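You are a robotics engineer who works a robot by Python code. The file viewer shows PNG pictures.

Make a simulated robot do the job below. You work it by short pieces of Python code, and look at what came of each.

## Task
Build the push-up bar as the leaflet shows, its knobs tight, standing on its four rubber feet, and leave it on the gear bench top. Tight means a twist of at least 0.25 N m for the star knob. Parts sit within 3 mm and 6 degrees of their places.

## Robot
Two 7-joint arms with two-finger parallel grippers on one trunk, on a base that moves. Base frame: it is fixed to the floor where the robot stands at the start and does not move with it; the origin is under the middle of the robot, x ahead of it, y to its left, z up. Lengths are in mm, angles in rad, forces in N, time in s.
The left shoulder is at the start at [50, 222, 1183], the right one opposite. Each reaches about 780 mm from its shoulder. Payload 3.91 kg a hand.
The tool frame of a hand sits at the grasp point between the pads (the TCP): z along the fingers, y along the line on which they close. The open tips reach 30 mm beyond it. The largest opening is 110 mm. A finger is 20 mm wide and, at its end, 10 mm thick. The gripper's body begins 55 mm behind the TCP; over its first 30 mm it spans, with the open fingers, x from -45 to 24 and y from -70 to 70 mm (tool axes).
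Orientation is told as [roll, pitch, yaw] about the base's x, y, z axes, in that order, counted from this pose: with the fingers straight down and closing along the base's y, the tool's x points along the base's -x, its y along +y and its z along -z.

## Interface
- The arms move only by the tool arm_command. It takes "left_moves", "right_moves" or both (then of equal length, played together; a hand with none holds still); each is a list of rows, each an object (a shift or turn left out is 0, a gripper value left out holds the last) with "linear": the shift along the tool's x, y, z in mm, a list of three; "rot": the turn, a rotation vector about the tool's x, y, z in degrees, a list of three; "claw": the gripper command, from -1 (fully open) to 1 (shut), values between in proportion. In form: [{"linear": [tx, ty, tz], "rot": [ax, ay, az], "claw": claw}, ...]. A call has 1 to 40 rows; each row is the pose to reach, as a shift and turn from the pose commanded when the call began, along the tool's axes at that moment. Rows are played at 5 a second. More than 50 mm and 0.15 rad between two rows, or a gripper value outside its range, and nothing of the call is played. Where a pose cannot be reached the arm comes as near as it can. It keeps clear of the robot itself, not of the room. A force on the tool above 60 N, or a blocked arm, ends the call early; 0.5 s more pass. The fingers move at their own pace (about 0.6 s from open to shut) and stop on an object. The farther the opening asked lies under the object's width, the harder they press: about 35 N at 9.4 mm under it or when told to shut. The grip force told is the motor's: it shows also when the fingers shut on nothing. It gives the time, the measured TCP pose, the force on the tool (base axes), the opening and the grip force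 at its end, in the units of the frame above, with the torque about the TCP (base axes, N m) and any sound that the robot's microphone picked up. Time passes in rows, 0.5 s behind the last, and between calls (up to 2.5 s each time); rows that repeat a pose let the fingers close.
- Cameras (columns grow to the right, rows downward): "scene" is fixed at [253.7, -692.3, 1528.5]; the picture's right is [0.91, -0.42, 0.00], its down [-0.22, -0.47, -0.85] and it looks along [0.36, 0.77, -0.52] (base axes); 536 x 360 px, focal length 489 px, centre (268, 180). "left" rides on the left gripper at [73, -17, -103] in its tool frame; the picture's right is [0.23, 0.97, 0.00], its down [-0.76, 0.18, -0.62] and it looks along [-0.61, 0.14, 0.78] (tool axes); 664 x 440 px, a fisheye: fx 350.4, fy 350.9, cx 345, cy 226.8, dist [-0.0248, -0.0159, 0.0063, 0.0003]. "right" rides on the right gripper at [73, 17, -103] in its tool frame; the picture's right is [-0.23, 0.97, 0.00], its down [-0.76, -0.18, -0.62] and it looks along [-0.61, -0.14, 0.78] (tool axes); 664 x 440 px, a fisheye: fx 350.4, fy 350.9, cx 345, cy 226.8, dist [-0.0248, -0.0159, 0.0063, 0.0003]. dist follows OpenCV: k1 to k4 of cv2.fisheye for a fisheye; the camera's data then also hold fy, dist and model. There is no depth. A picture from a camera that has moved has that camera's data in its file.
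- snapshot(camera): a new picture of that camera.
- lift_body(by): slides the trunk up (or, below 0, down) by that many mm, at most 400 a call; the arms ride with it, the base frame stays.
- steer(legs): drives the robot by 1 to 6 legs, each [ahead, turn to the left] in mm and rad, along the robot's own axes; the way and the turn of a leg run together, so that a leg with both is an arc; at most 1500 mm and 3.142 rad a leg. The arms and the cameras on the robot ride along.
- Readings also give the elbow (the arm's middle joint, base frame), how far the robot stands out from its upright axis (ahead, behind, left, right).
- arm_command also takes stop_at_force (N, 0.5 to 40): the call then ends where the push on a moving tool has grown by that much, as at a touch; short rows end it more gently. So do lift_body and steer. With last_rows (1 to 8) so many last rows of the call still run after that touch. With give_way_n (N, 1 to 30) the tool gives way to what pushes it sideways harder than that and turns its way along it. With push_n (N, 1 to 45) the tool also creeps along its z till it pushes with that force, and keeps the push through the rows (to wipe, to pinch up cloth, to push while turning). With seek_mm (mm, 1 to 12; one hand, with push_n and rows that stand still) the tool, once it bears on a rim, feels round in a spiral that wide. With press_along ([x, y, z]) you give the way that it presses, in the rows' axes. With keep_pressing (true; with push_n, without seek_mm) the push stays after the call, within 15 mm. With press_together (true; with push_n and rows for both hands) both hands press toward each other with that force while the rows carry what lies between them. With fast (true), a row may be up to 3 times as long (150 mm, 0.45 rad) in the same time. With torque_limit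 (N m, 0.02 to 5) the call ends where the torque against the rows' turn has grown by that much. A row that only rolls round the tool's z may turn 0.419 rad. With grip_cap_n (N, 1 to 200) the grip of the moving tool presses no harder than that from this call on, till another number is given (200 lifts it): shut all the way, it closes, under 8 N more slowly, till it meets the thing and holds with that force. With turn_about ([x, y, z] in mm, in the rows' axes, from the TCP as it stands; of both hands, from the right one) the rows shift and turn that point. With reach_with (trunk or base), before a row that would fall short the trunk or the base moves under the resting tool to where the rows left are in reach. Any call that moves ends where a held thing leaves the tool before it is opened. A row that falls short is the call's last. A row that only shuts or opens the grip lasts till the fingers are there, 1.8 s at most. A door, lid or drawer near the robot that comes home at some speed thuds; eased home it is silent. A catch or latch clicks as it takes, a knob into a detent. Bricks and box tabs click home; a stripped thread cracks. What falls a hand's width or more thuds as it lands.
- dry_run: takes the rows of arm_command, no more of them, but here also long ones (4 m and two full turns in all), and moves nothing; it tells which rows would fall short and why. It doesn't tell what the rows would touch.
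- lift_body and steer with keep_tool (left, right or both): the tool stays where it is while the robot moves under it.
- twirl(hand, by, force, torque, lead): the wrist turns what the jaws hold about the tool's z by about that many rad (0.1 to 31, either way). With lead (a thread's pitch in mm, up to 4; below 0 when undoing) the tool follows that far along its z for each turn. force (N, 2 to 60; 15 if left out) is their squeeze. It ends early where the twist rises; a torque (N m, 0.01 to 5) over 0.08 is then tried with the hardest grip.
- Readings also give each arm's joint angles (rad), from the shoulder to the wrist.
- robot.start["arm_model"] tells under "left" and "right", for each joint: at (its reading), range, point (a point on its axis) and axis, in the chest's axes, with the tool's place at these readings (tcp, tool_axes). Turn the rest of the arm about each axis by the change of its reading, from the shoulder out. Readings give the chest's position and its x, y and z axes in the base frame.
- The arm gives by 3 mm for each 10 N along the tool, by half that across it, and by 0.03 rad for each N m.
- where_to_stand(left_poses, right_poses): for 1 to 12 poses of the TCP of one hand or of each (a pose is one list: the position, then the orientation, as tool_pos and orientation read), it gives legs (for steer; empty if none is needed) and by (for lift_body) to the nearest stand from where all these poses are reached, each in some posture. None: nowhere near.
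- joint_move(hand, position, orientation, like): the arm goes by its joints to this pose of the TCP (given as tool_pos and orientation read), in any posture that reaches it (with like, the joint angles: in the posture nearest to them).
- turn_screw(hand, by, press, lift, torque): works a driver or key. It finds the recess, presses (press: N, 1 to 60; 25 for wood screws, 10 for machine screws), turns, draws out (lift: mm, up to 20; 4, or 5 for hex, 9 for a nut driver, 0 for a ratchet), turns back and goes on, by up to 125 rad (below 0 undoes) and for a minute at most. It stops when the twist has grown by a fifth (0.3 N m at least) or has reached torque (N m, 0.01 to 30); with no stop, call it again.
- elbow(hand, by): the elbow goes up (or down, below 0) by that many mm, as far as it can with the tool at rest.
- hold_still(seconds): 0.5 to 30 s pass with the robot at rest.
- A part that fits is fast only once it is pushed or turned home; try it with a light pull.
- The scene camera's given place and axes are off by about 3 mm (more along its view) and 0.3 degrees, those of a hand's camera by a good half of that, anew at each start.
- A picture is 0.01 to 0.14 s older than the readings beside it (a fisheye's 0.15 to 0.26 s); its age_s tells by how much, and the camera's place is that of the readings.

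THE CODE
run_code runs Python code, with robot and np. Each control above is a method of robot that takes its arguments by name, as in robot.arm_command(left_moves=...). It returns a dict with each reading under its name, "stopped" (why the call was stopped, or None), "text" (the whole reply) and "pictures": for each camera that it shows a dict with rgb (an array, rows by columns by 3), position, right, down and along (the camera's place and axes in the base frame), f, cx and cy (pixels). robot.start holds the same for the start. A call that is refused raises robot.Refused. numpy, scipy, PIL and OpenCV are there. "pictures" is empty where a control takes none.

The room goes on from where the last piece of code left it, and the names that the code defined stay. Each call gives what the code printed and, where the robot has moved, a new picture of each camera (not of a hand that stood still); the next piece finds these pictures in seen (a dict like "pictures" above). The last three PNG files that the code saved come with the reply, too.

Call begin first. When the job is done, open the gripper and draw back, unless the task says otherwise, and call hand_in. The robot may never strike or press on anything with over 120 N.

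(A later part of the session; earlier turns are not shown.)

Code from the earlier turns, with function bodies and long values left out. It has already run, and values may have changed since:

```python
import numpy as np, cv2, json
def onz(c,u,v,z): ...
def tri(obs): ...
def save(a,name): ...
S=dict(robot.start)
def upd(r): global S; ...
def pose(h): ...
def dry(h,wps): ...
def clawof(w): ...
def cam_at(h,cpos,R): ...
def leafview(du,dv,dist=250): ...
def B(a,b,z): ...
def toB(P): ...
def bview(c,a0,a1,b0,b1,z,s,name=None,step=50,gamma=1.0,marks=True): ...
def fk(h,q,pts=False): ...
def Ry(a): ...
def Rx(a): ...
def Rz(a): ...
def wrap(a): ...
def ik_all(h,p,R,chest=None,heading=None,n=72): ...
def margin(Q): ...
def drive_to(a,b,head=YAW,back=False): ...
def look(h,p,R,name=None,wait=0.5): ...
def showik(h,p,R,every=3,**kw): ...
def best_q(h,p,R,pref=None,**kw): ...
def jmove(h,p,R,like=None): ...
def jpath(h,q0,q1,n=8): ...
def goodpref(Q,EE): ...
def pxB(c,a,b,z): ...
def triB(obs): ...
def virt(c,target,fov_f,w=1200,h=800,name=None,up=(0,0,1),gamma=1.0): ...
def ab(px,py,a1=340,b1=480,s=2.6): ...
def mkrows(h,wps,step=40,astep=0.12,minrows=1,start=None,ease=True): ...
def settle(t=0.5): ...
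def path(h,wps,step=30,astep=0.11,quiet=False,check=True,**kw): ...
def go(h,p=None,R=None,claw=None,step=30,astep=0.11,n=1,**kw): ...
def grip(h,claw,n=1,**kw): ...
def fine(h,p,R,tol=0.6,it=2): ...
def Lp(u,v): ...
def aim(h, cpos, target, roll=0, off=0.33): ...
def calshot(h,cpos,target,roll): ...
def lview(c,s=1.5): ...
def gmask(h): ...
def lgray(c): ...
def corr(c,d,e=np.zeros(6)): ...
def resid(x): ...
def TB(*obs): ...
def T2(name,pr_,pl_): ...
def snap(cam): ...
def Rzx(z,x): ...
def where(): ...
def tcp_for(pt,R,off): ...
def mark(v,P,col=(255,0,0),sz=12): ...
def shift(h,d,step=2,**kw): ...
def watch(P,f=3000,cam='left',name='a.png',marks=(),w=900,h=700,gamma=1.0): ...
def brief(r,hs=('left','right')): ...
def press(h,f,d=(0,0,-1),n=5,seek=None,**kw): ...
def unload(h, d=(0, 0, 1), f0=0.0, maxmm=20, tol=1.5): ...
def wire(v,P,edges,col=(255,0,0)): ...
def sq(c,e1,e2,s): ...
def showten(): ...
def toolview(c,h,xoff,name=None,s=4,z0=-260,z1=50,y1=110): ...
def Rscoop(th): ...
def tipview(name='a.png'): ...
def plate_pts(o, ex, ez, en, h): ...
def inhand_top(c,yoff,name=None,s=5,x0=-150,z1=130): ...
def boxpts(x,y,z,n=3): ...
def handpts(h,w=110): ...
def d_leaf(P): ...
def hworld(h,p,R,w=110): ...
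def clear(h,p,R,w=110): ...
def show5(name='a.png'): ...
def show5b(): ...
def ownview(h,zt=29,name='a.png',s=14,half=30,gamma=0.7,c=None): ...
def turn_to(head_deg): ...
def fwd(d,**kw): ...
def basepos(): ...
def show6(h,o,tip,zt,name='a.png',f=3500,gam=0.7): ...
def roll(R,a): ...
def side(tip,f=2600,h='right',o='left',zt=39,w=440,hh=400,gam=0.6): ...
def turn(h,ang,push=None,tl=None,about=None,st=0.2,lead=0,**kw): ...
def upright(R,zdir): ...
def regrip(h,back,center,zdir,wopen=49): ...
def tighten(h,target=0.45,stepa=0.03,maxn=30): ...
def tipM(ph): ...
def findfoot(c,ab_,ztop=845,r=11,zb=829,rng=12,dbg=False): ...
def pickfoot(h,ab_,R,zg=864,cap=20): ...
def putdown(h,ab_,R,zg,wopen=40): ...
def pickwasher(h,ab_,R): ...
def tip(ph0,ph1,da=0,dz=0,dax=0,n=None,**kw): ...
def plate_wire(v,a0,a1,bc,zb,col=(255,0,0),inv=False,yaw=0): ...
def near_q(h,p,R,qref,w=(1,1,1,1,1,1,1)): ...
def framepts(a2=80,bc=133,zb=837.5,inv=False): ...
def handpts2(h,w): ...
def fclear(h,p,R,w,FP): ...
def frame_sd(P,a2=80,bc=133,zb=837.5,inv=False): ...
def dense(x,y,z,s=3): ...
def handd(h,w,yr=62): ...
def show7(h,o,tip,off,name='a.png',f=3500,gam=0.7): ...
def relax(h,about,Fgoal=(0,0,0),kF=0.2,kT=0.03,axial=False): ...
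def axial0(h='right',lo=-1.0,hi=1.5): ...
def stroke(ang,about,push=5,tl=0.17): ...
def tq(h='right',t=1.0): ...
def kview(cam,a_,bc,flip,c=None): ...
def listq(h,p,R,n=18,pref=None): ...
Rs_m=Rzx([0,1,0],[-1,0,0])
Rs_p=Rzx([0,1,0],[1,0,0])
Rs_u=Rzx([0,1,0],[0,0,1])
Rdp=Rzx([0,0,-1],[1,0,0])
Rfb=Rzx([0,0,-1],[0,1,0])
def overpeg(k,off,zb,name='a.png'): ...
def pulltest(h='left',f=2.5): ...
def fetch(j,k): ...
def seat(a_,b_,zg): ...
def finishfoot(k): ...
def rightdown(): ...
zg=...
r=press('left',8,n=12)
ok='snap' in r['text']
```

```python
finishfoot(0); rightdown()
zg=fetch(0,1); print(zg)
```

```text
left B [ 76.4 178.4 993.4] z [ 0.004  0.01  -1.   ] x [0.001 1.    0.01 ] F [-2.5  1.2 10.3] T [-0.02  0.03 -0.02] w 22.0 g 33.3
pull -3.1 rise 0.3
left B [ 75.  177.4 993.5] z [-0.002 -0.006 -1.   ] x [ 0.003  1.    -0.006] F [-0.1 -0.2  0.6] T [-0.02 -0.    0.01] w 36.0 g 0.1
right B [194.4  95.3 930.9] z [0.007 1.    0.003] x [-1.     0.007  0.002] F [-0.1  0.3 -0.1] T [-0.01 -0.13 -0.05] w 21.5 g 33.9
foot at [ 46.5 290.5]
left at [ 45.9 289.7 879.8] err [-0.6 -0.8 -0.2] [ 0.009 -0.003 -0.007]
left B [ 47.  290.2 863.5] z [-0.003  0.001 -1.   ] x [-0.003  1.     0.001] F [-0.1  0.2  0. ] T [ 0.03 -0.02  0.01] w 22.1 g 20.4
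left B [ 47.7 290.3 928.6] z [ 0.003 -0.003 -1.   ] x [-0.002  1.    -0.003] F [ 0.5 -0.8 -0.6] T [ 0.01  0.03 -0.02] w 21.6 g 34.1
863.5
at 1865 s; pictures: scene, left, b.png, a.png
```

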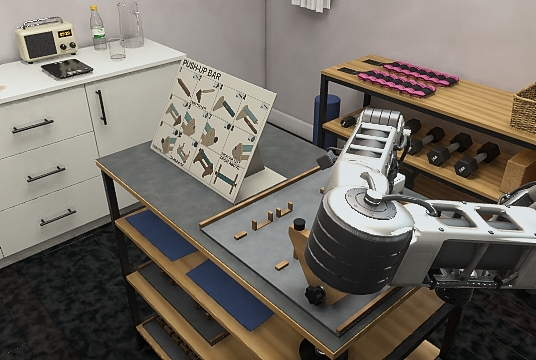

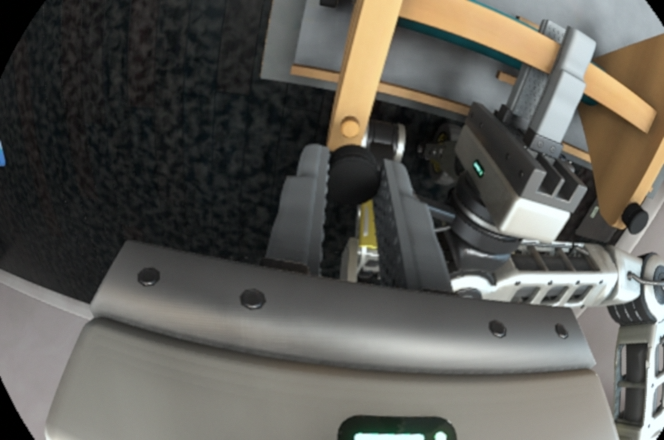

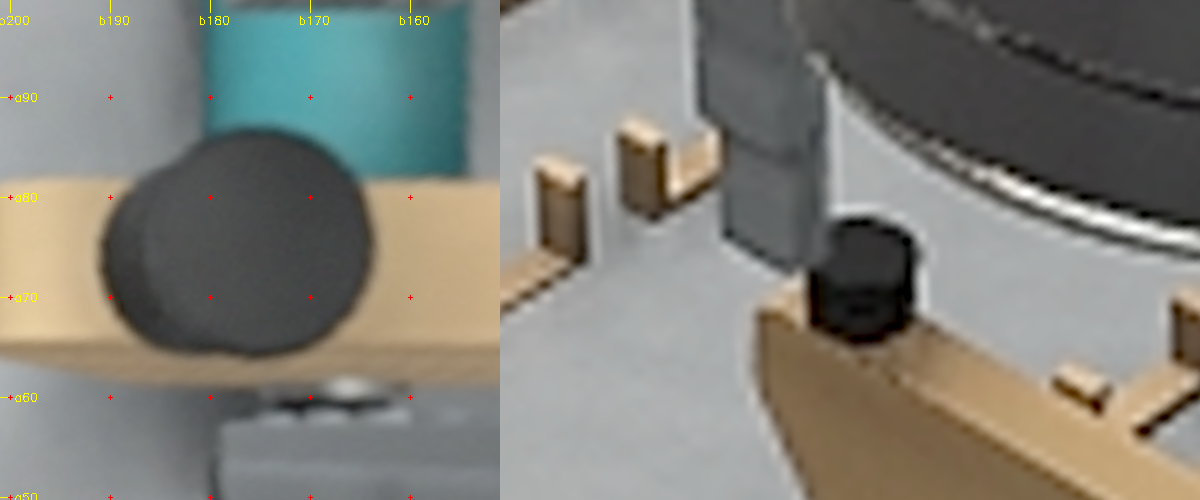

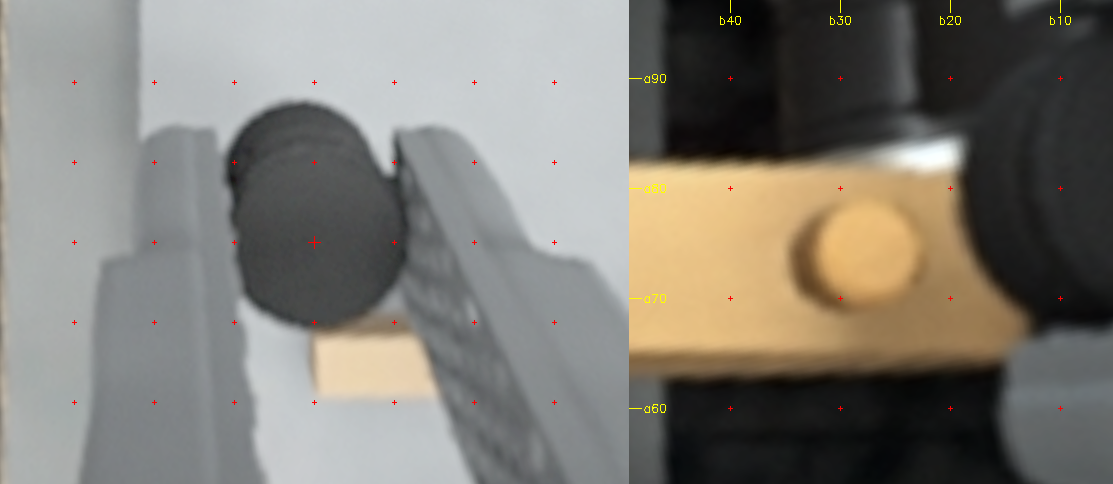

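```python
def seat(a_,b_,zg):
    zt=967.5+zg-829
    go('left',B(a_,b_,zt+9),Rfb,step=3,quiet=True); fine('left',B(a_,b_,zt+4),Rfb,tol=0.8,it=3)
    r0=shift('left',[0,0,-15],step=0.7,stop_at_force=3); r1=settle()
    r=press('left',8,n=12); brief(r,('right',)); print('foot bottom z %.1f'%(pose('left')[0][2]-(zg-829)))
    return any('snap' in x['text'] for x in (r0,r1,r))
ok=seat(74.2,27.3,zg); print(ok)
if ok: finishfoot(1)
```

```text
left at [  74.8   26.5 1005.9] err [ 0.6 -0.8 -0.1] [ 0.003  0.002 -0.001]
left B [ 74.2  27.  993. ] z [ 0.002  0.001 -1.   ] x [-0.002  1.     0.001] F [-0.   0.3 -0.5] T [-0.03 -0.04  0.02] w 21.6 g 33.6
   t 1874.4 | heard: snap stopped in row 20 (left hand): the force on the tool changed by as much as was asked; the commanded pose now lies on the row's line, as far along as the tool got
left B [ 74.4  26.6 992.8] z [ 0.001  0.    -1.   ] x [-0.003  1.     0.   ] F [ 0.5 -1.3  7. ] T [ 0.04 -0.12 -0.01] w 21.6 g 34.0
right B [195.5  94.9 931.1] z [0.007 1.    0.003] x [-1.     0.007  0.004] F [-1.2 -0.1 -1.3] T [-0.   -0.08  0.  ] w 21.5 g 33.6
foot bottom z 958.3
True
left B [ 74.4  26.4 992.7] z [ 0.001  0.    -1.   ] x [-0.002  1.     0.   ] F [-0.5 -3.7 10.5] T [-0.   -0.08 -0.01] w 21.6 g 34.1
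pull -3.7 rise 1.7
left B [ 74.8  26.6 995.1] z [-0.001 -0.    -1.   ] x [-0.003  1.     0.   ] F [ 0.6 -0.5 -0.1] T [-0.01  0.01  0.01] w 36.0 g 0.0
at 1888 s; pictures: scene, left, b.png
```

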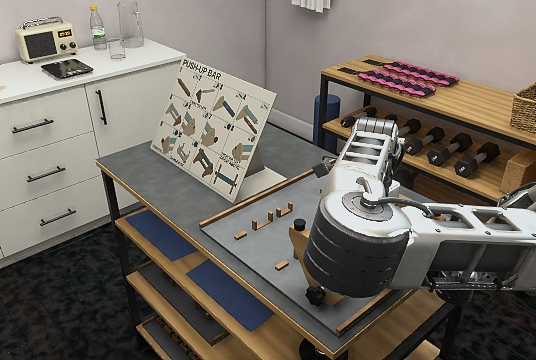

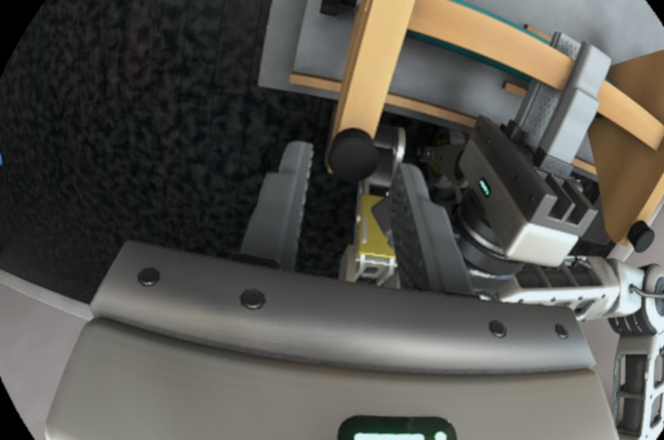

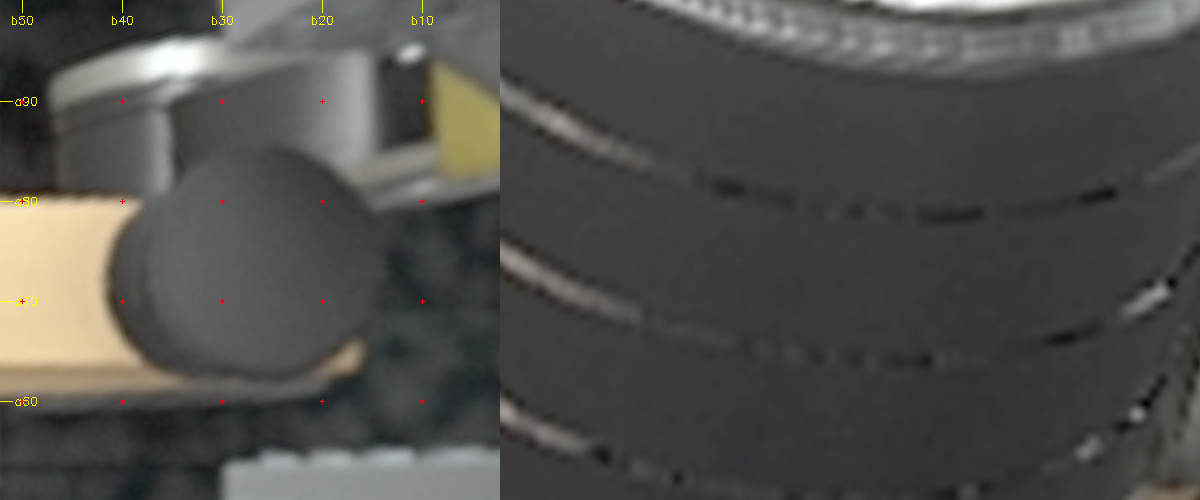

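```python
p,_=pose('left'); go('left',np.r_[p[:2],1060],Rfb,step=15,quiet=True,claw=clawof(64))
go('left',B(-100,150,1130),Rfb,step=28,quiet=True)
shift('right',[0,0,20],step=3); brief(settle(),('right',))
go('right',B(195,100,1000),Rs_m,step=12,quiet=True)
go('right',B(195,135,1045),Rs_m,step=15,quiet=True)
save(snap('left')['rgb'],'a.png')
go('right',B(195,135,1045),Rs_u,astep=0.08); print(np.round(S['right_joint angles'],2),toB(S['right_elbow']))
go('right',B(195,135,1040),Rs_p,astep=0.08); brief(settle(),('right',)); print(np.round(S['right_joint angles'],2),toB(S['right_elbow']))
save(snap('left')['rgb'],'b.png')
```

```text
right B [196.   96.1 949.7] z [0.006 1.    0.   ] x [-1.     0.006  0.006] F [-0.9 -0.8 -6.7] T [ 0.02 -0.03  0.02] w 21.5 g 33.7
right B [196.   96.2 949.7] z [0.006 1.    0.   ] x [-1.     0.006  0.006] F [-0.2  0.7 -6.5] T [-0.03 -0.03 -0.02] w 21.5 g 33.7
right B [ 193.8  137.5 1045. ] z [ 0.001  1.    -0.003] x [-0.002  0.003  1.   ] F [-0.1  0.4 -6.8] T [-0.05 -0.23 -0.01] w 21.5 g 34.0
[ 0.52 -0.2  -1.17  1.72  2.11  1.44  1.07] [ 448.9 -104.3  923. ]
right B [ 196.2  133.6 1039.3] z [0.001 1.    0.002] x [ 1.    -0.001  0.   ] F [-0.2  0.1 -6.1] T [-0.02 -0.01  0.  ] w 21.5 g 33.9
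right B [ 196.1  133.5 1039.4] z [-0.001  1.     0.002] x [1.    0.001 0.001] F [-0.3 -0.3 -7.1] T [-0.06  0.03  0.01] w 21.5 g 33.6
[ 0.47 -0.2  -1.16  1.73  2.06  1.4   2.63] [ 450.6 -114.   919.7]
at 1909 s; pictures: scene, right, left, a.png, b.png
```

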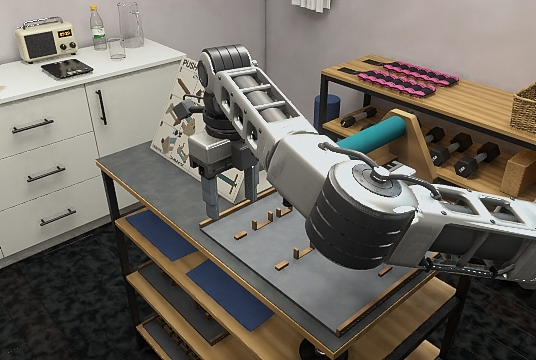

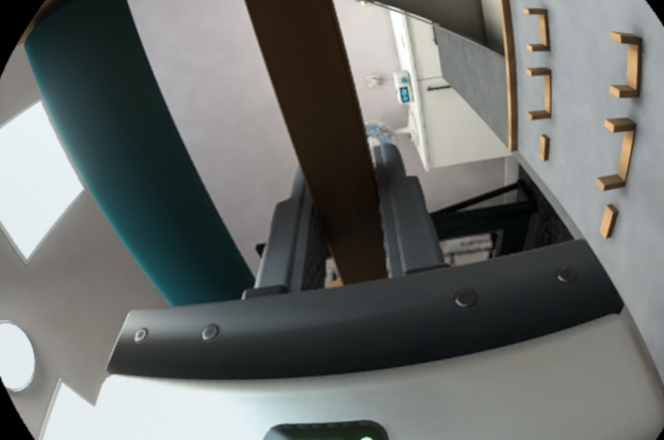

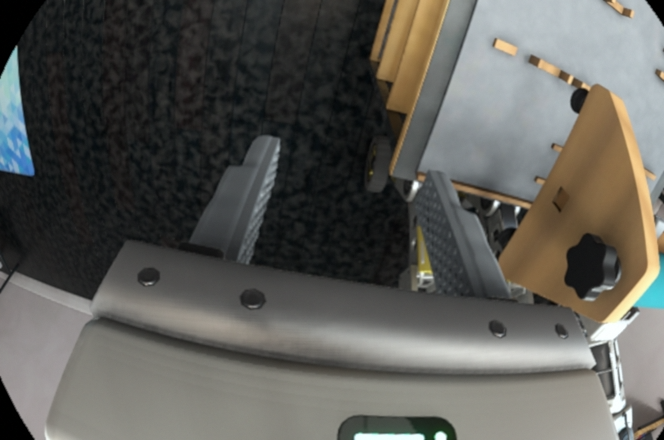

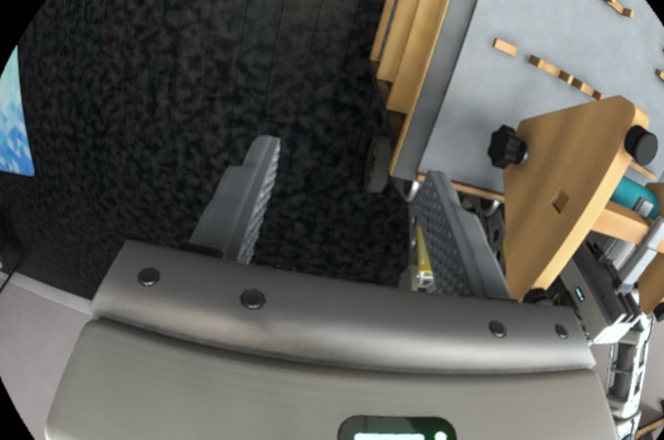

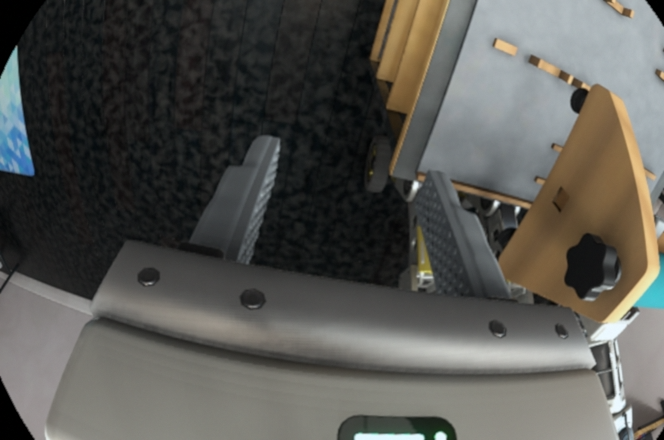

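```python
go('right',B(195,131,1029.5),Rs_p,step=5,quiet=True)
go('left',B(-40,140,1195),Rdp,step=25,astep=0.13,quiet=True)
go('left',B(100,138,1198),Rdp,step=25,quiet=True)
go('left',B(197,136,1185),Rdp,step=20); settle()
c=snap('left'); bview(c,80,300,70,200,1106.5,4,name='a.png',step=10); print(toB(pose('right')[0]))
```

```text
left B [ 199.8  135.8 1186. ] z [ 0.002 -0.006 -1.   ] x [ 1.    -0.001  0.002] F [ 0.1 -0.8  0.2] T [-0.01  0.    0.03] w 64.2 g 0.2
[ 194.8  131.5 1030.1]
at 1919 s; pictures: scene, right, left, a.png
```

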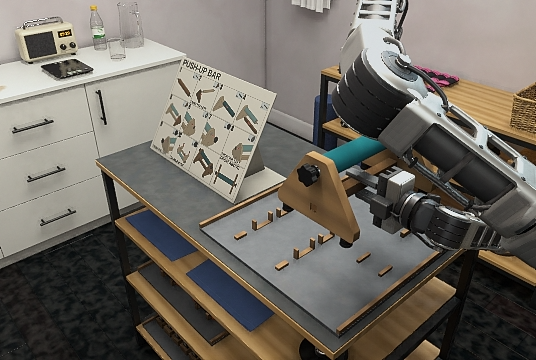

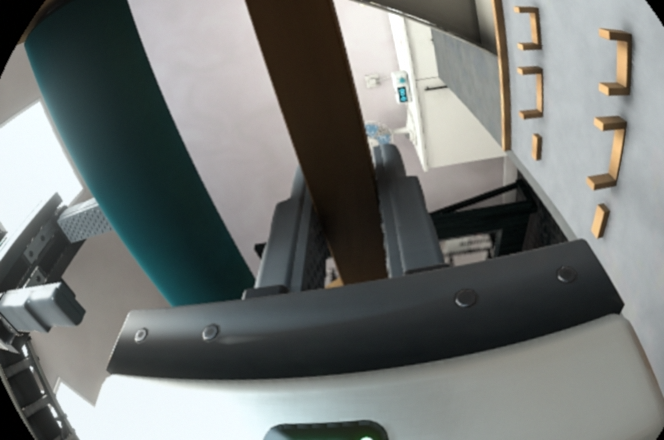

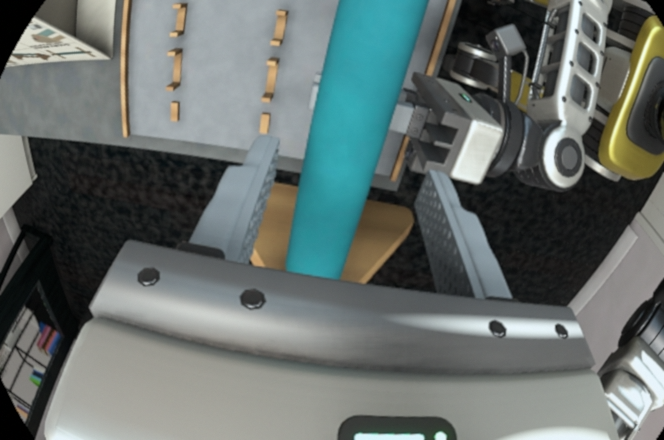

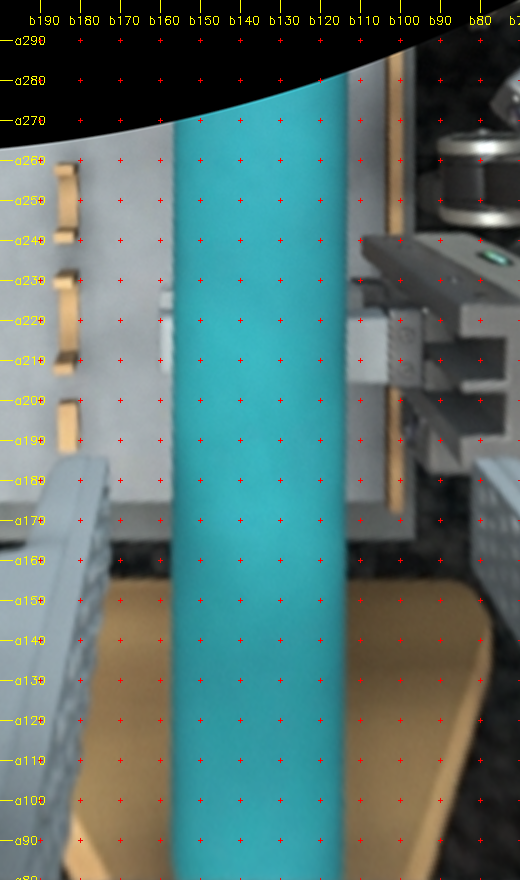

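```python
go('left',B(197,135.3,1150),Rdp,step=10,quiet=True,claw=clawof(58)); go('left',B(197,135.3,1113),Rdp,step=3,stop_at_force=3); fine('left',B(197,135.3,1113),Rdp,tol=1.2,it=1)
grip('left',clawof(48),n=2); grip('left',1,n=6,grip_cap_n=15); grip('left',1,n=4,grip_cap_n=200)
assert 40<S['left_grip_width']<43
shift('left',[0,0,2],step=0.7,quiet=True); brief(settle())
grip('right',clawof(28),n=2); grip('right',clawof(42),n=2); brief(settle())
go('right',B(197,70,1030),Rs_p,step=6,quiet=True,stop_at_force=3)
go('right',B(215,5,1025),Rs_p,step=15,quiet=True); brief(settle())
```

```text
left B [ 197.7  134.7 1112.3] z [ 0.006 -0.001 -1.   ] x [ 1.    -0.001  0.006] F [0.6 0.3 0.3] T [ 0.02  0.01 -0.01] w 58.1 g 0.1
left at [ 196.1  136.1 1112.8] err [-0.9  0.8 -0.2] [-0.006  0.005 -0.001]
left B [ 196.5  136.1 1112.8] z [-0.006 -0.004 -1.   ] x [ 1.    -0.001 -0.006] F [ 0.3 -0.5 -0.6] T [0.02 0.01 0.02] w 48.0 g 0.0
left B [ 196.5  135.7 1112.4] z [-0.003 -0.    -1.   ] x [ 1.     0.    -0.003] F [0.2 0.1 1. ] T [0.01 0.03 0.  ] w 42.0 g 13.3
left B [ 196.4  136.1 1112.3] z [-0.003 -0.002 -1.   ] x [ 1.     0.    -0.003] F [ 0.7 -0.2  0.9] T [-0.    0.03  0.03] w 42.2 g 33.4
left B [ 197.8  135.1 1114.7] z [-0.003 -0.    -1.   ] x [ 1.     0.    -0.003] F [-0.7 -0.7 -0.9] T [0.01 0.01 0.02] w 42.2 g 34.0
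right B [ 194.9  131.4 1030.4] z [-0.     1.     0.003] x [1.    0.    0.001] F [ 1.  -0.2 -6.6] T [-0.02  0.03 -0.01] w 21.5 g 33.9
right B [ 196.1  131.9 1030.3] z [-0.001  1.     0.001] x [ 1.     0.001 -0.002] F [-0.7  0.3 -0.2] T [ 0.03 -0.02  0.02] w 28.8 g 0.7
right B [ 196.   132.4 1029.9] z [-0.     1.     0.001] x [ 1.     0.    -0.001] F [0.1 0.2 0.7] T [ 0.03  0.02 -0.02] w 42.5 g 0.1
left B [ 197.5  134.2 1114.5] z [-0.003 -0.002 -1.   ] x [ 1.     0.    -0.003] F [-0.3 -0.2 -6.5] T [-0.01 -0.04  0.  ] w 42.2 g 33.7
right B [ 196.   132.3 1029.9] z [-0.     1.     0.001] x [ 1.     0.    -0.001] F [0.2 1.  0.2] T [-0.02  0.02  0.  ] w 42.5 g 0.0
left B [ 197.3  134.7 1114.3] z [-0.003 -0.002 -1.   ] x [ 1.    -0.002 -0.003] F [-0.   0.6 -6.8] T [ 0.01 -0.   -0.03] w 42.2 g 33.4
right B [ 215.2    6.8 1025.4] z [0.001 1.    0.002] x [ 1.    -0.001  0.   ] F [ 0.1 -0.7 -0.3] T [ 0.01 -0.01  0.04] w 42.5 g 0.1
at 1937 s; pictures: scene, right, left
```

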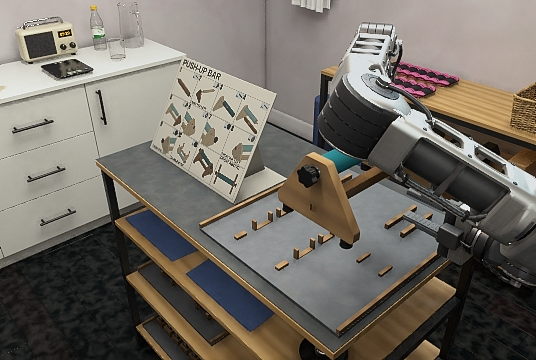

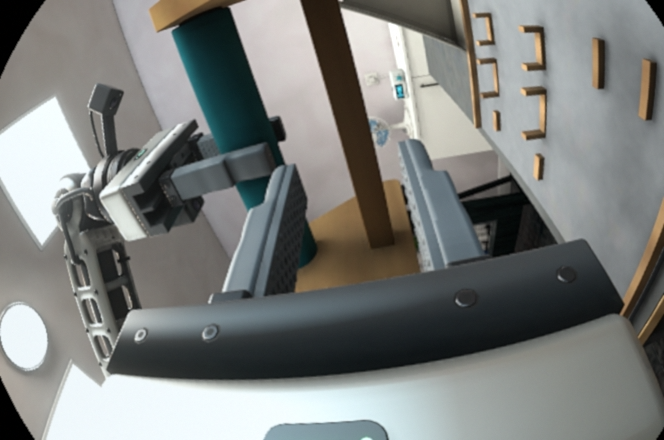

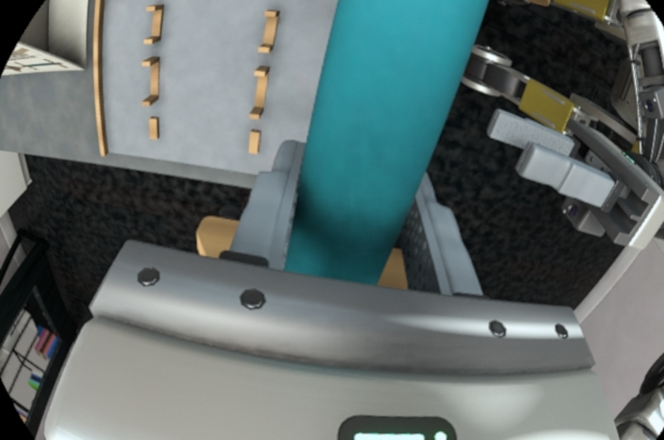

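```python
go('left',B(170,215,1114),Rdp,step=12,quiet=True)
go('right',B(200,5,1030),Rs_u,step=20,astep=0.14,quiet=True)
go('right',B(185,5,1015),Rzx([0,1,0.25],[0,0,1]),step=20,claw=-1,quiet=True); settle()
c=snap('right'); virt(c,B(170,215,1060),1100,1300,800,name='a.png',gamma=0.8)
go('right',B(420,30,1060),Rs_u,step=25,quiet=True)
go('right',B(640,60,1130),Rzx([0.25,1,-0.1],[0,0,1]),step=25); print(np.round(S['right_joint angles'],2),toB(S['right_elbow']))
settle(); cF=snap('right'); bview(cF,400,1800,-300,1700,0,0.55,name='b.png',step=100,gamma=0.5)
```

```text
Traceback (most recent call last):
  File "code186", line 3, in <module>
    go('right',B(185,5,1015),Rzx([0,1,0.25],[0,0,1]),step=20,claw=-1,quiet=True); settle()
    ~~^^^^^^^^^^^^^^^^^^^^^^^^^^^^^^^^^^^^^^^^^^^^^^^^^^^^^^^^^^^^^^^^^^^^^^^^^^
  File "code24", line 42, in go
    return path(h,[dict(p=p,R=R,claw=claw,n=n)],step,astep,**kw)
  File "code24", line 37, in path
    if 'every row' not in t: raise RuntimeError('DRY '+t)
                             ^^^^^^^^^^^^^^^^^^^^^^^^^^^^
RuntimeError: DRY right hand would fall short: row 2, 3, 4, 5, 6 (row 2: the arm would meet the robot's body; short by 6.0 mm and 0.07 rad; the last pose is in reach with the trunk moved by -50.0 mm; with reach_with the robot looks for a place from which the rows are in reach)
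at 1943 s; pictures: scene, right, left
```

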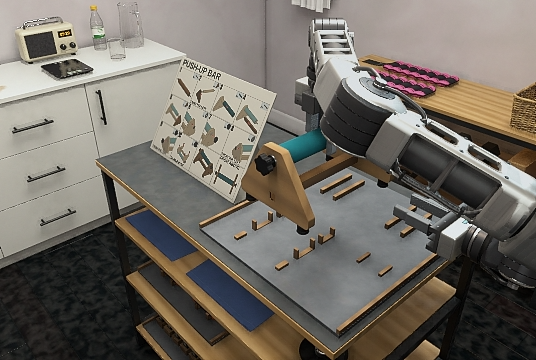

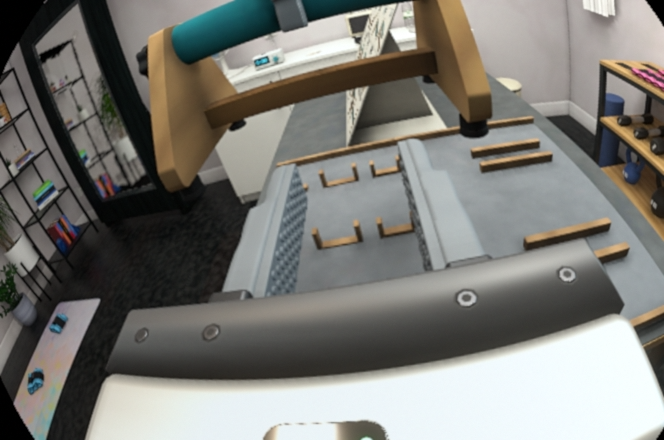

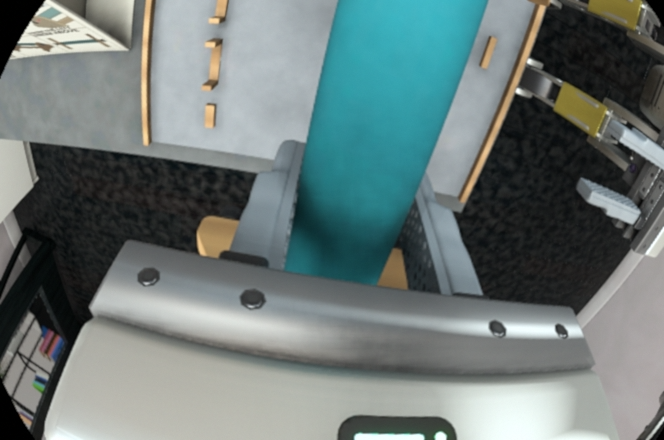

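```python
go('left',B(185,215,1050),Rdp,step=12,quiet=True); grip('right',-1,n=3); settle()
c=snap('right'); virt(c,B(185,215,1000),1100,1300,750,name='a.png',gamma=0.8)
go('right',B(420,20,1060),Rs_u,step=25,quiet=True)
go('right',B(640,80,1130),Rzx([0.25,1,-0.1],[0,0,1]),step=25); print(np.round(S['right_joint angles'],2),toB(S['right_elbow']))
settle(); cF=snap('right'); bview(cF,400,1800,-300,1700,0,0.55,name='b.png',step=100,gamma=0.5)
```

```text
right B [ 200.2    5.1 1029.9] z [-0.003  1.    -0.005] x [-0.003  0.005  1.   ] F [-0.3  0.1  0.6] T [-0.01  0.    0.01] w 110.0 g 0.1
Traceback (most recent call last):
  File "code187", line 3, in <module>
    go('right',B(420,20,1060),Rs_u,step=25,quiet=True)
    ~~^^^^^^^^^^^^^^^^^^^^^^^^^^^^^^^^^^^^^^^^^^^^^^^^
  File "code24", line 42, in go
    return path(h,[dict(p=p,R=R,claw=claw,n=n)],step,astep,**kw)
  File "code24", line 37, in path
    if 'every row' not in t: raise RuntimeError('DRY '+t)
                             ^^^^^^^^^^^^^^^^^^^^^^^^^^^^
RuntimeError: DRY right hand would fall short: row 9, 10, 11, 12 (row 9: joint 4 at its end (1 is at the shoulder); short by 17.0 mm and 0.0 rad; the last pose is in reach with the trunk moved by -300.0 mm; with reach_with the robot looks for a place from which the rows are in reach)
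at 1948 s; pictures: scene, right, left, a.png
```

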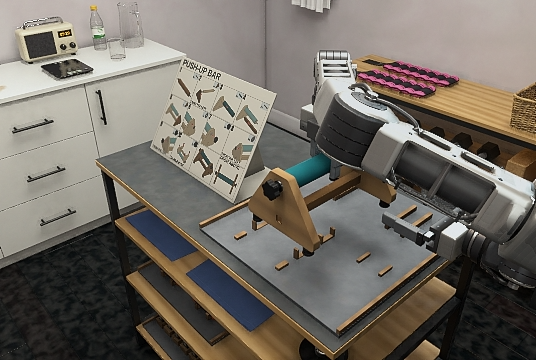

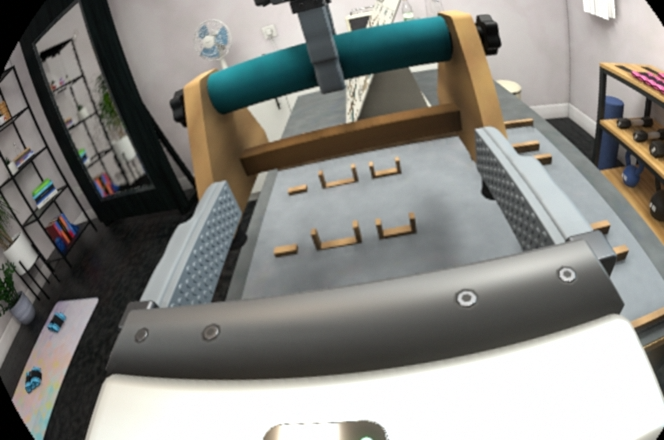

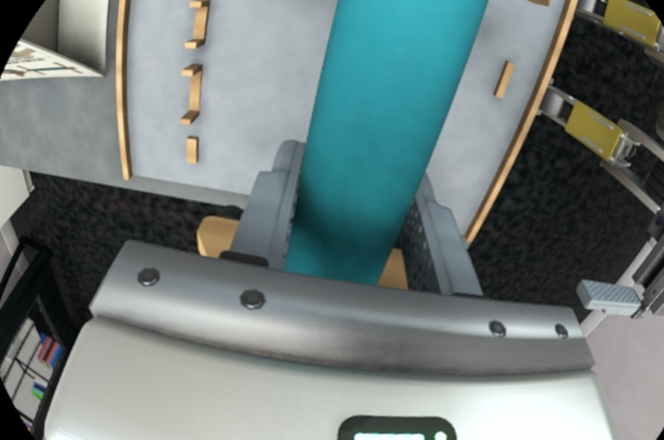

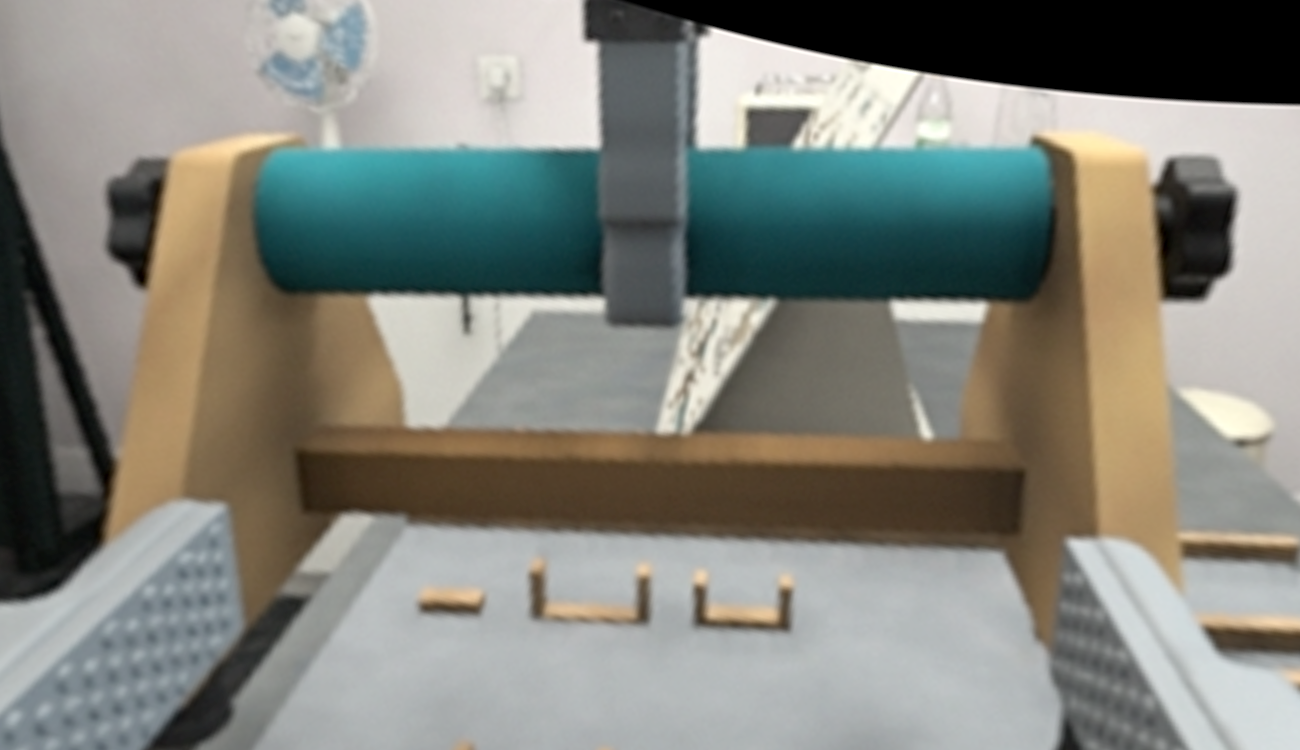

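```python
go('left',B(150,215,1100),Rdp,step=12,quiet=True)
go('right',B(320,30,990),Rs_u,step=25,quiet=True,claw=clawof(60))
go('right',B(470,70,985),Rs_u,step=25,quiet=True); print(np.round(S['right_joint angles'],2),toB(S['right_elbow']))
go('right',B(640,170,1080),Rzx([0.25,1,-0.1],[0,0,1]),step=25,claw=-1); print(np.round(S['right_joint angles'],2),toB(S['right_elbow']))
settle(); cF=snap('right'); bview(cF,400,1800,-300,1700,0,0.55,name='b.png',step=100,gamma=0.5)
```

```text
[ 0.28  0.9  -1.21  2.45  2.14  1.4   1.5 ] [ 755.  -177.4  982.7]
Traceback (most recent call last):
  File "code188", line 4, in <module>
    go('right',B(640,170,1080),Rzx([0.25,1,-0.1],[0,0,1]),step=25,claw=-1); print(np.round(S['right_joint angles'],2),toB(S['right_elbow']))
    ~~^^^^^^^^^^^^^^^^^^^^^^^^^^^^^^^^^^^^^^^^^^^^^^^^^^^^^^^^^^^^^^^^^^^^
  File "code24", line 42, in go
    return path(h,[dict(p=p,R=R,claw=claw,n=n)],step,astep,**kw)
  File "code24", line 37, in path
    if 'every row' not in t: raise RuntimeError('DRY '+t)
                             ^^^^^^^^^^^^^^^^^^^^^^^^^^^^
RuntimeError: DRY right hand would fall short: row 11, 12 (row 11: joint 5 at its end (1 is at the shoulder); short by 11.0 mm and 0.017 rad; another posture of the arm reaches the last pose; with reach_with the robot looks for a place from which the rows are in reach)
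at 1954 s; pictures: scene, right, left
```

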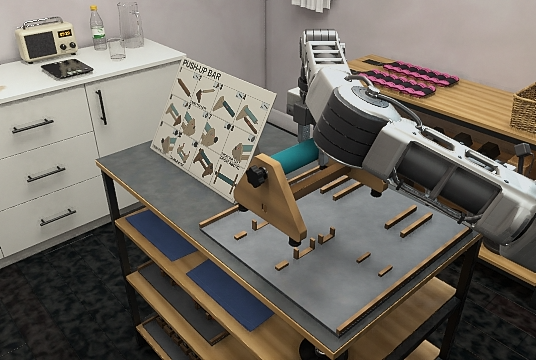

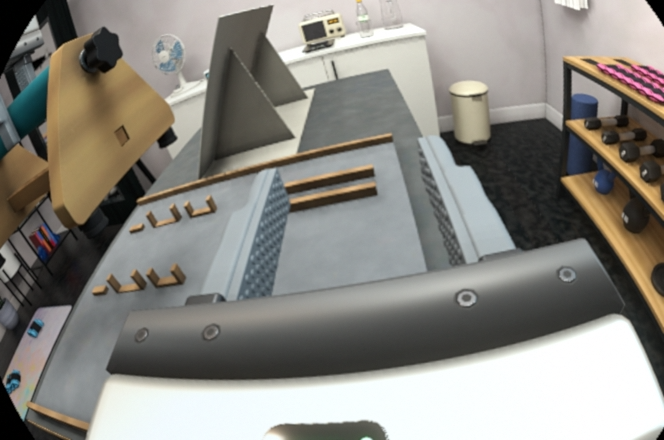

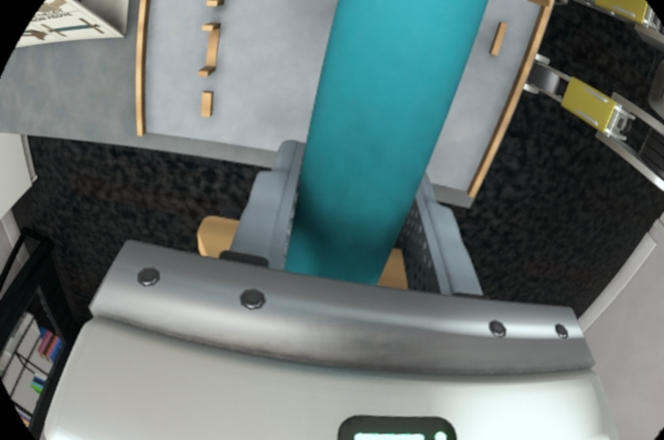

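```python
pR=B(590,170,1080); RR=Rzx([0.15,1,-0.3],[0,0,1])
listq('right',pR,RR,n=24); print(np.round(S['right_joint angles'],2))
dry('right',[dict(p=B(560,150,1020),R=Rzx([0.1,1,-0.2],[0,0,1]))])
```

```text
[ 0.28  0.9  -1.21  2.45  2.14  1.4   1.5 ]
every row is in reach
at 1954 s; pictures: scene
```

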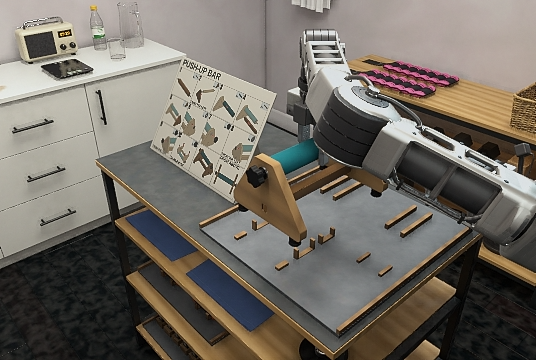

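```python
go('right',B(560,150,1020),Rzx([0.1,1,-0.2],[0,0,1]),step=25,claw=-1); print(np.round(S['right_joint angles'],2),toB(S['right_elbow']))
for p,R in [(B(640,220,1020),Rzx([0.35,1,-0.2],[0,0,1])),(B(600,230,1020),Rzx([0.1,1,-0.2],[0,0,1]))]:
    print(toB(p)); listq('right',p,R,n=18); dry('right',[dict(p=p,R=R)])
settle(); cF=snap('right'); bview(cF,400,1800,-300,1700,0,0.55,name='b.png',step=100,gamma=0.5); where()
```

```text
right B [ 560.2  147.  1019.6] z [ 0.096  0.976 -0.195] x [0.016 0.195 0.981] F [-0.2 -1.2 -0.3] T [ 0.01 -0.03  0.02] w 110.0 g 0.0
[ 0.49  1.17 -0.94  2.44  2.82  1.28  1.49] [ 796.5 -164.3 1060.6]
[ 640.  220. 1020.]
   [ 0.14  0.1   0.15  2.14 -0.24 -0.95 -2.88] [ 564.3 -184.9  879.6] 0.12
   [ 1.63  1.18 -2.08  2.14 -0.13 -1.32 -1.22] [ 796.8 -107.5 1168.1] 0.37
   [ 0.81  1.19 -1.13  2.14 -0.2  -1.27 -1.53] [ 799.3 -139.1 1088.3] 0.37
   [ 0.33  0.98 -0.53  2.14 -0.26 -1.2  -1.85] [ 772.5 -165.2 1011.1] 0.37
   [ 0.17  0.7  -0.22  2.14 -0.28 -1.12 -2.18] [ 719.8 -182.8  945.7] 0.37
   [ 0.12  0.4  -0.02  2.14 -0.28 -1.03 -2.52] [ 647.5 -189.6  900.1] 0.37
   [-0.91  2.46  0.21  2.14  0.05 -1.35 -0.58] [ 709.   -43.4 1297.4] 0.1
every row is in reach
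[ 600.  230. 1020.]
   [ 0.22 -0.18  0.34  2.14  0.12 -0.95  2.8 ] [ 482.4 -166.8  887.2] 0.2
   [ 1.65  1.19 -2.09  2.14 -0.2  -1.09 -1.23] [ 797.9 -109.5 1170. ] 0.38
   [ 0.81  1.2  -1.13  2.14 -0.19 -1.03 -1.58] [ 800.4 -140.6 1090.2] 0.38
   [ 0.33  0.99 -0.52  2.14 -0.15 -0.97 -1.95] [ 773.9 -166.  1012.7] 0.38
   [ 0.17  0.71 -0.22  2.14 -0.09 -0.94 -2.32] [ 721.4 -182.7  947. ] 0.38
   [ 0.13  0.41 -0.02  2.14 -0.02 -0.92 -2.71] [ 649.3 -188.6  901. ] 0.29
   [-0.9   2.46  0.2   2.14 -0.16 -1.2  -0.56] [ 710.1  -45.5 1299.3] 0.11
   [-1.05  2.18  0.48  2.14 -0.19 -1.15 -0.89] [ 766.5  -76.5 1242.7] 0.1
right hand would fall short: row 1 (row 1: joint 5 at its end (1 is at the shoulder); short by 58.0 mm and 0.0 rad; another posture of the arm reaches the last pose; with reach_with the robot looks for a place from which the rows are in reach)
base [ 315.8 -310.3    0. ] 92.3 chest [ 313.8 -307.1 1169.6] [585.0, 293.0, 404.0, 555.0]
at 1957 s; pictures: scene, right, b.png
```

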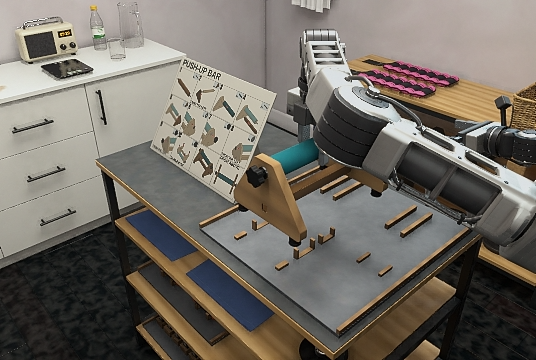

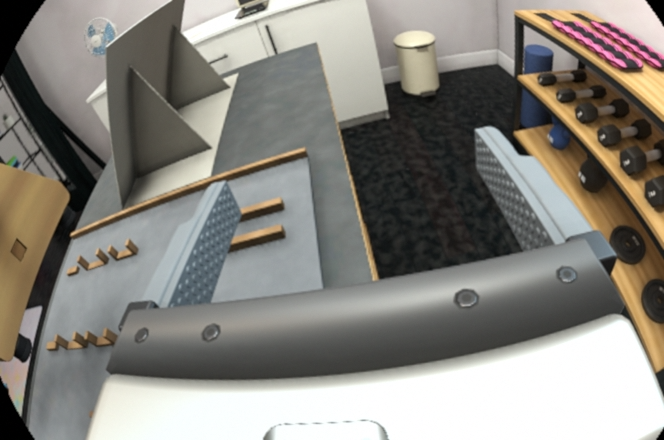

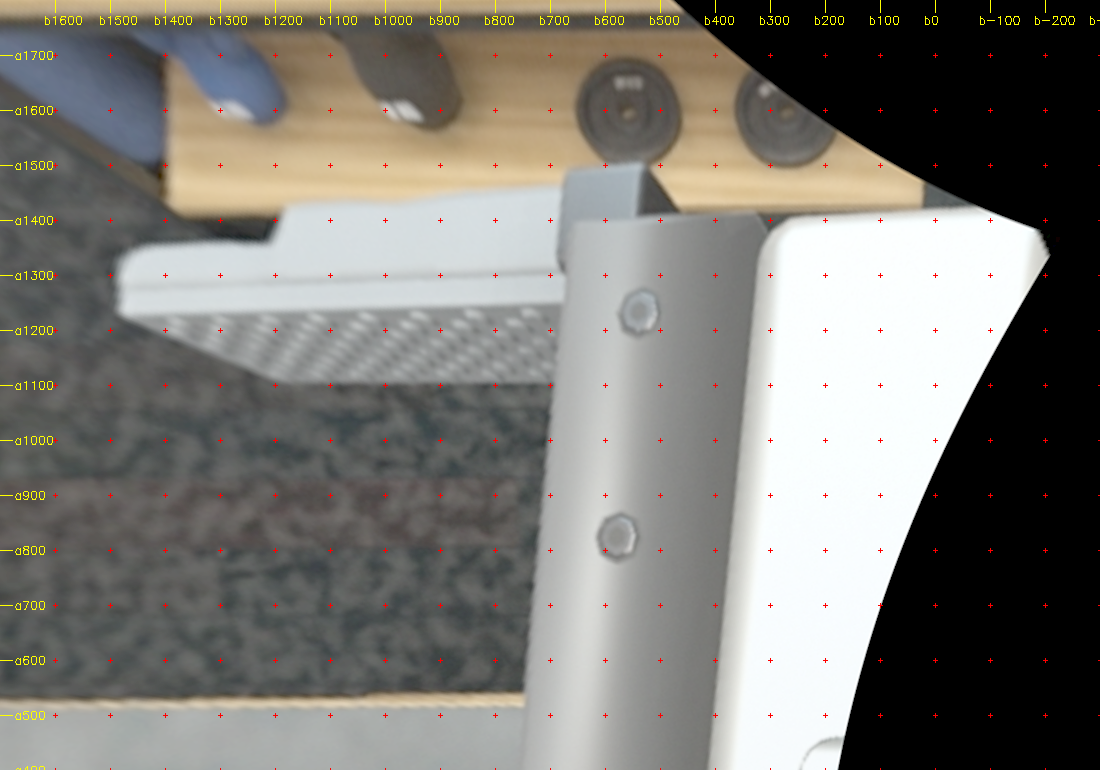

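```python
cs=snap('scene')
a=cv2.resize(cs['rgb'][40:240,290:536],None,fx=4,fy=4,interpolation=cv2.INTER_CUBIC); save(a,'a.png')
b=cv2.resize(cF['rgb'][0:200,470:664],None,fx=4,fy=4,interpolation=cv2.INTER_CUBIC); save((255*(b/255.)**0.6).astype(np.uint8),'b.png')
P,res=tri([(cs,321.5,71),(cF,515,12)]); print(toB(P),res)
```

```text
[1327.2 1261.6  709.1] [2.5 2.5]
at 1957 s; pictures: a.png, b.png
```

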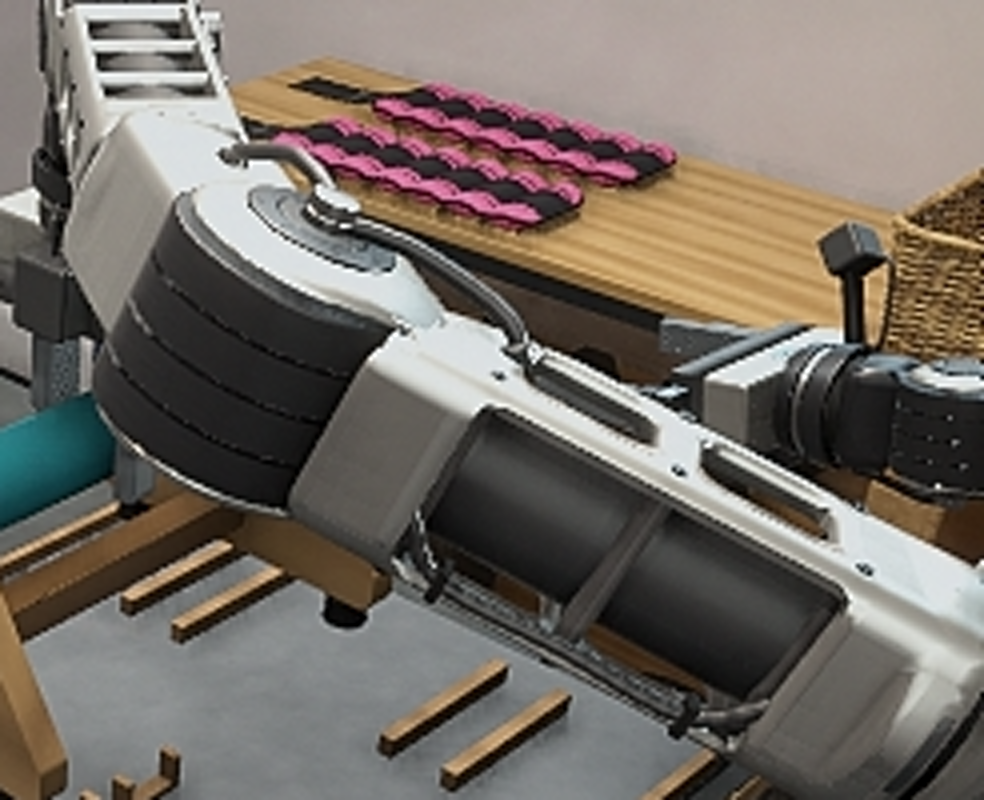

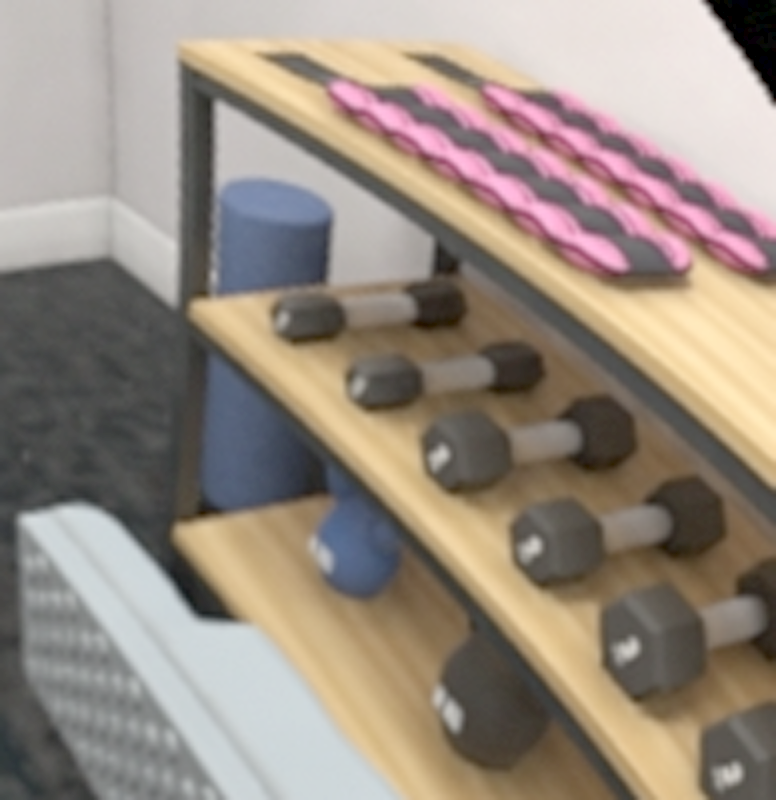

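```python
print([l for l in robot.start['text'].split('\n') if 'stands' in l])
go('left',B(200,150,1080),Rdp,step=12,quiet=True)
fwd(-270)
for p,R in [(B(520,-150,1000),Rzx([0.3,1,-0.9],[0,0,1])),(B(560,-200,980),Rzx([0.7,1,-1.2],[0,0,1]))]:
    print(toB(p)); listq('right',p,R,n=18)
print(np.round(S['right_joint angles'],2))
```

```text
['stands out: [453.0, 293.0, 542.0, 566.0]']
base [ 327.3 -573.3    0. ] 92.2 chest [ 325.2 -572.7 1170.3] [518.0, 293.0, 403.0, 555.0]
[ 520. -150. 1000.]
[ 560. -200.  980.]
[ 0.49  1.17 -0.93  2.44  2.82  1.28  1.48]
at 1961 s; pictures: scene, right, left
```

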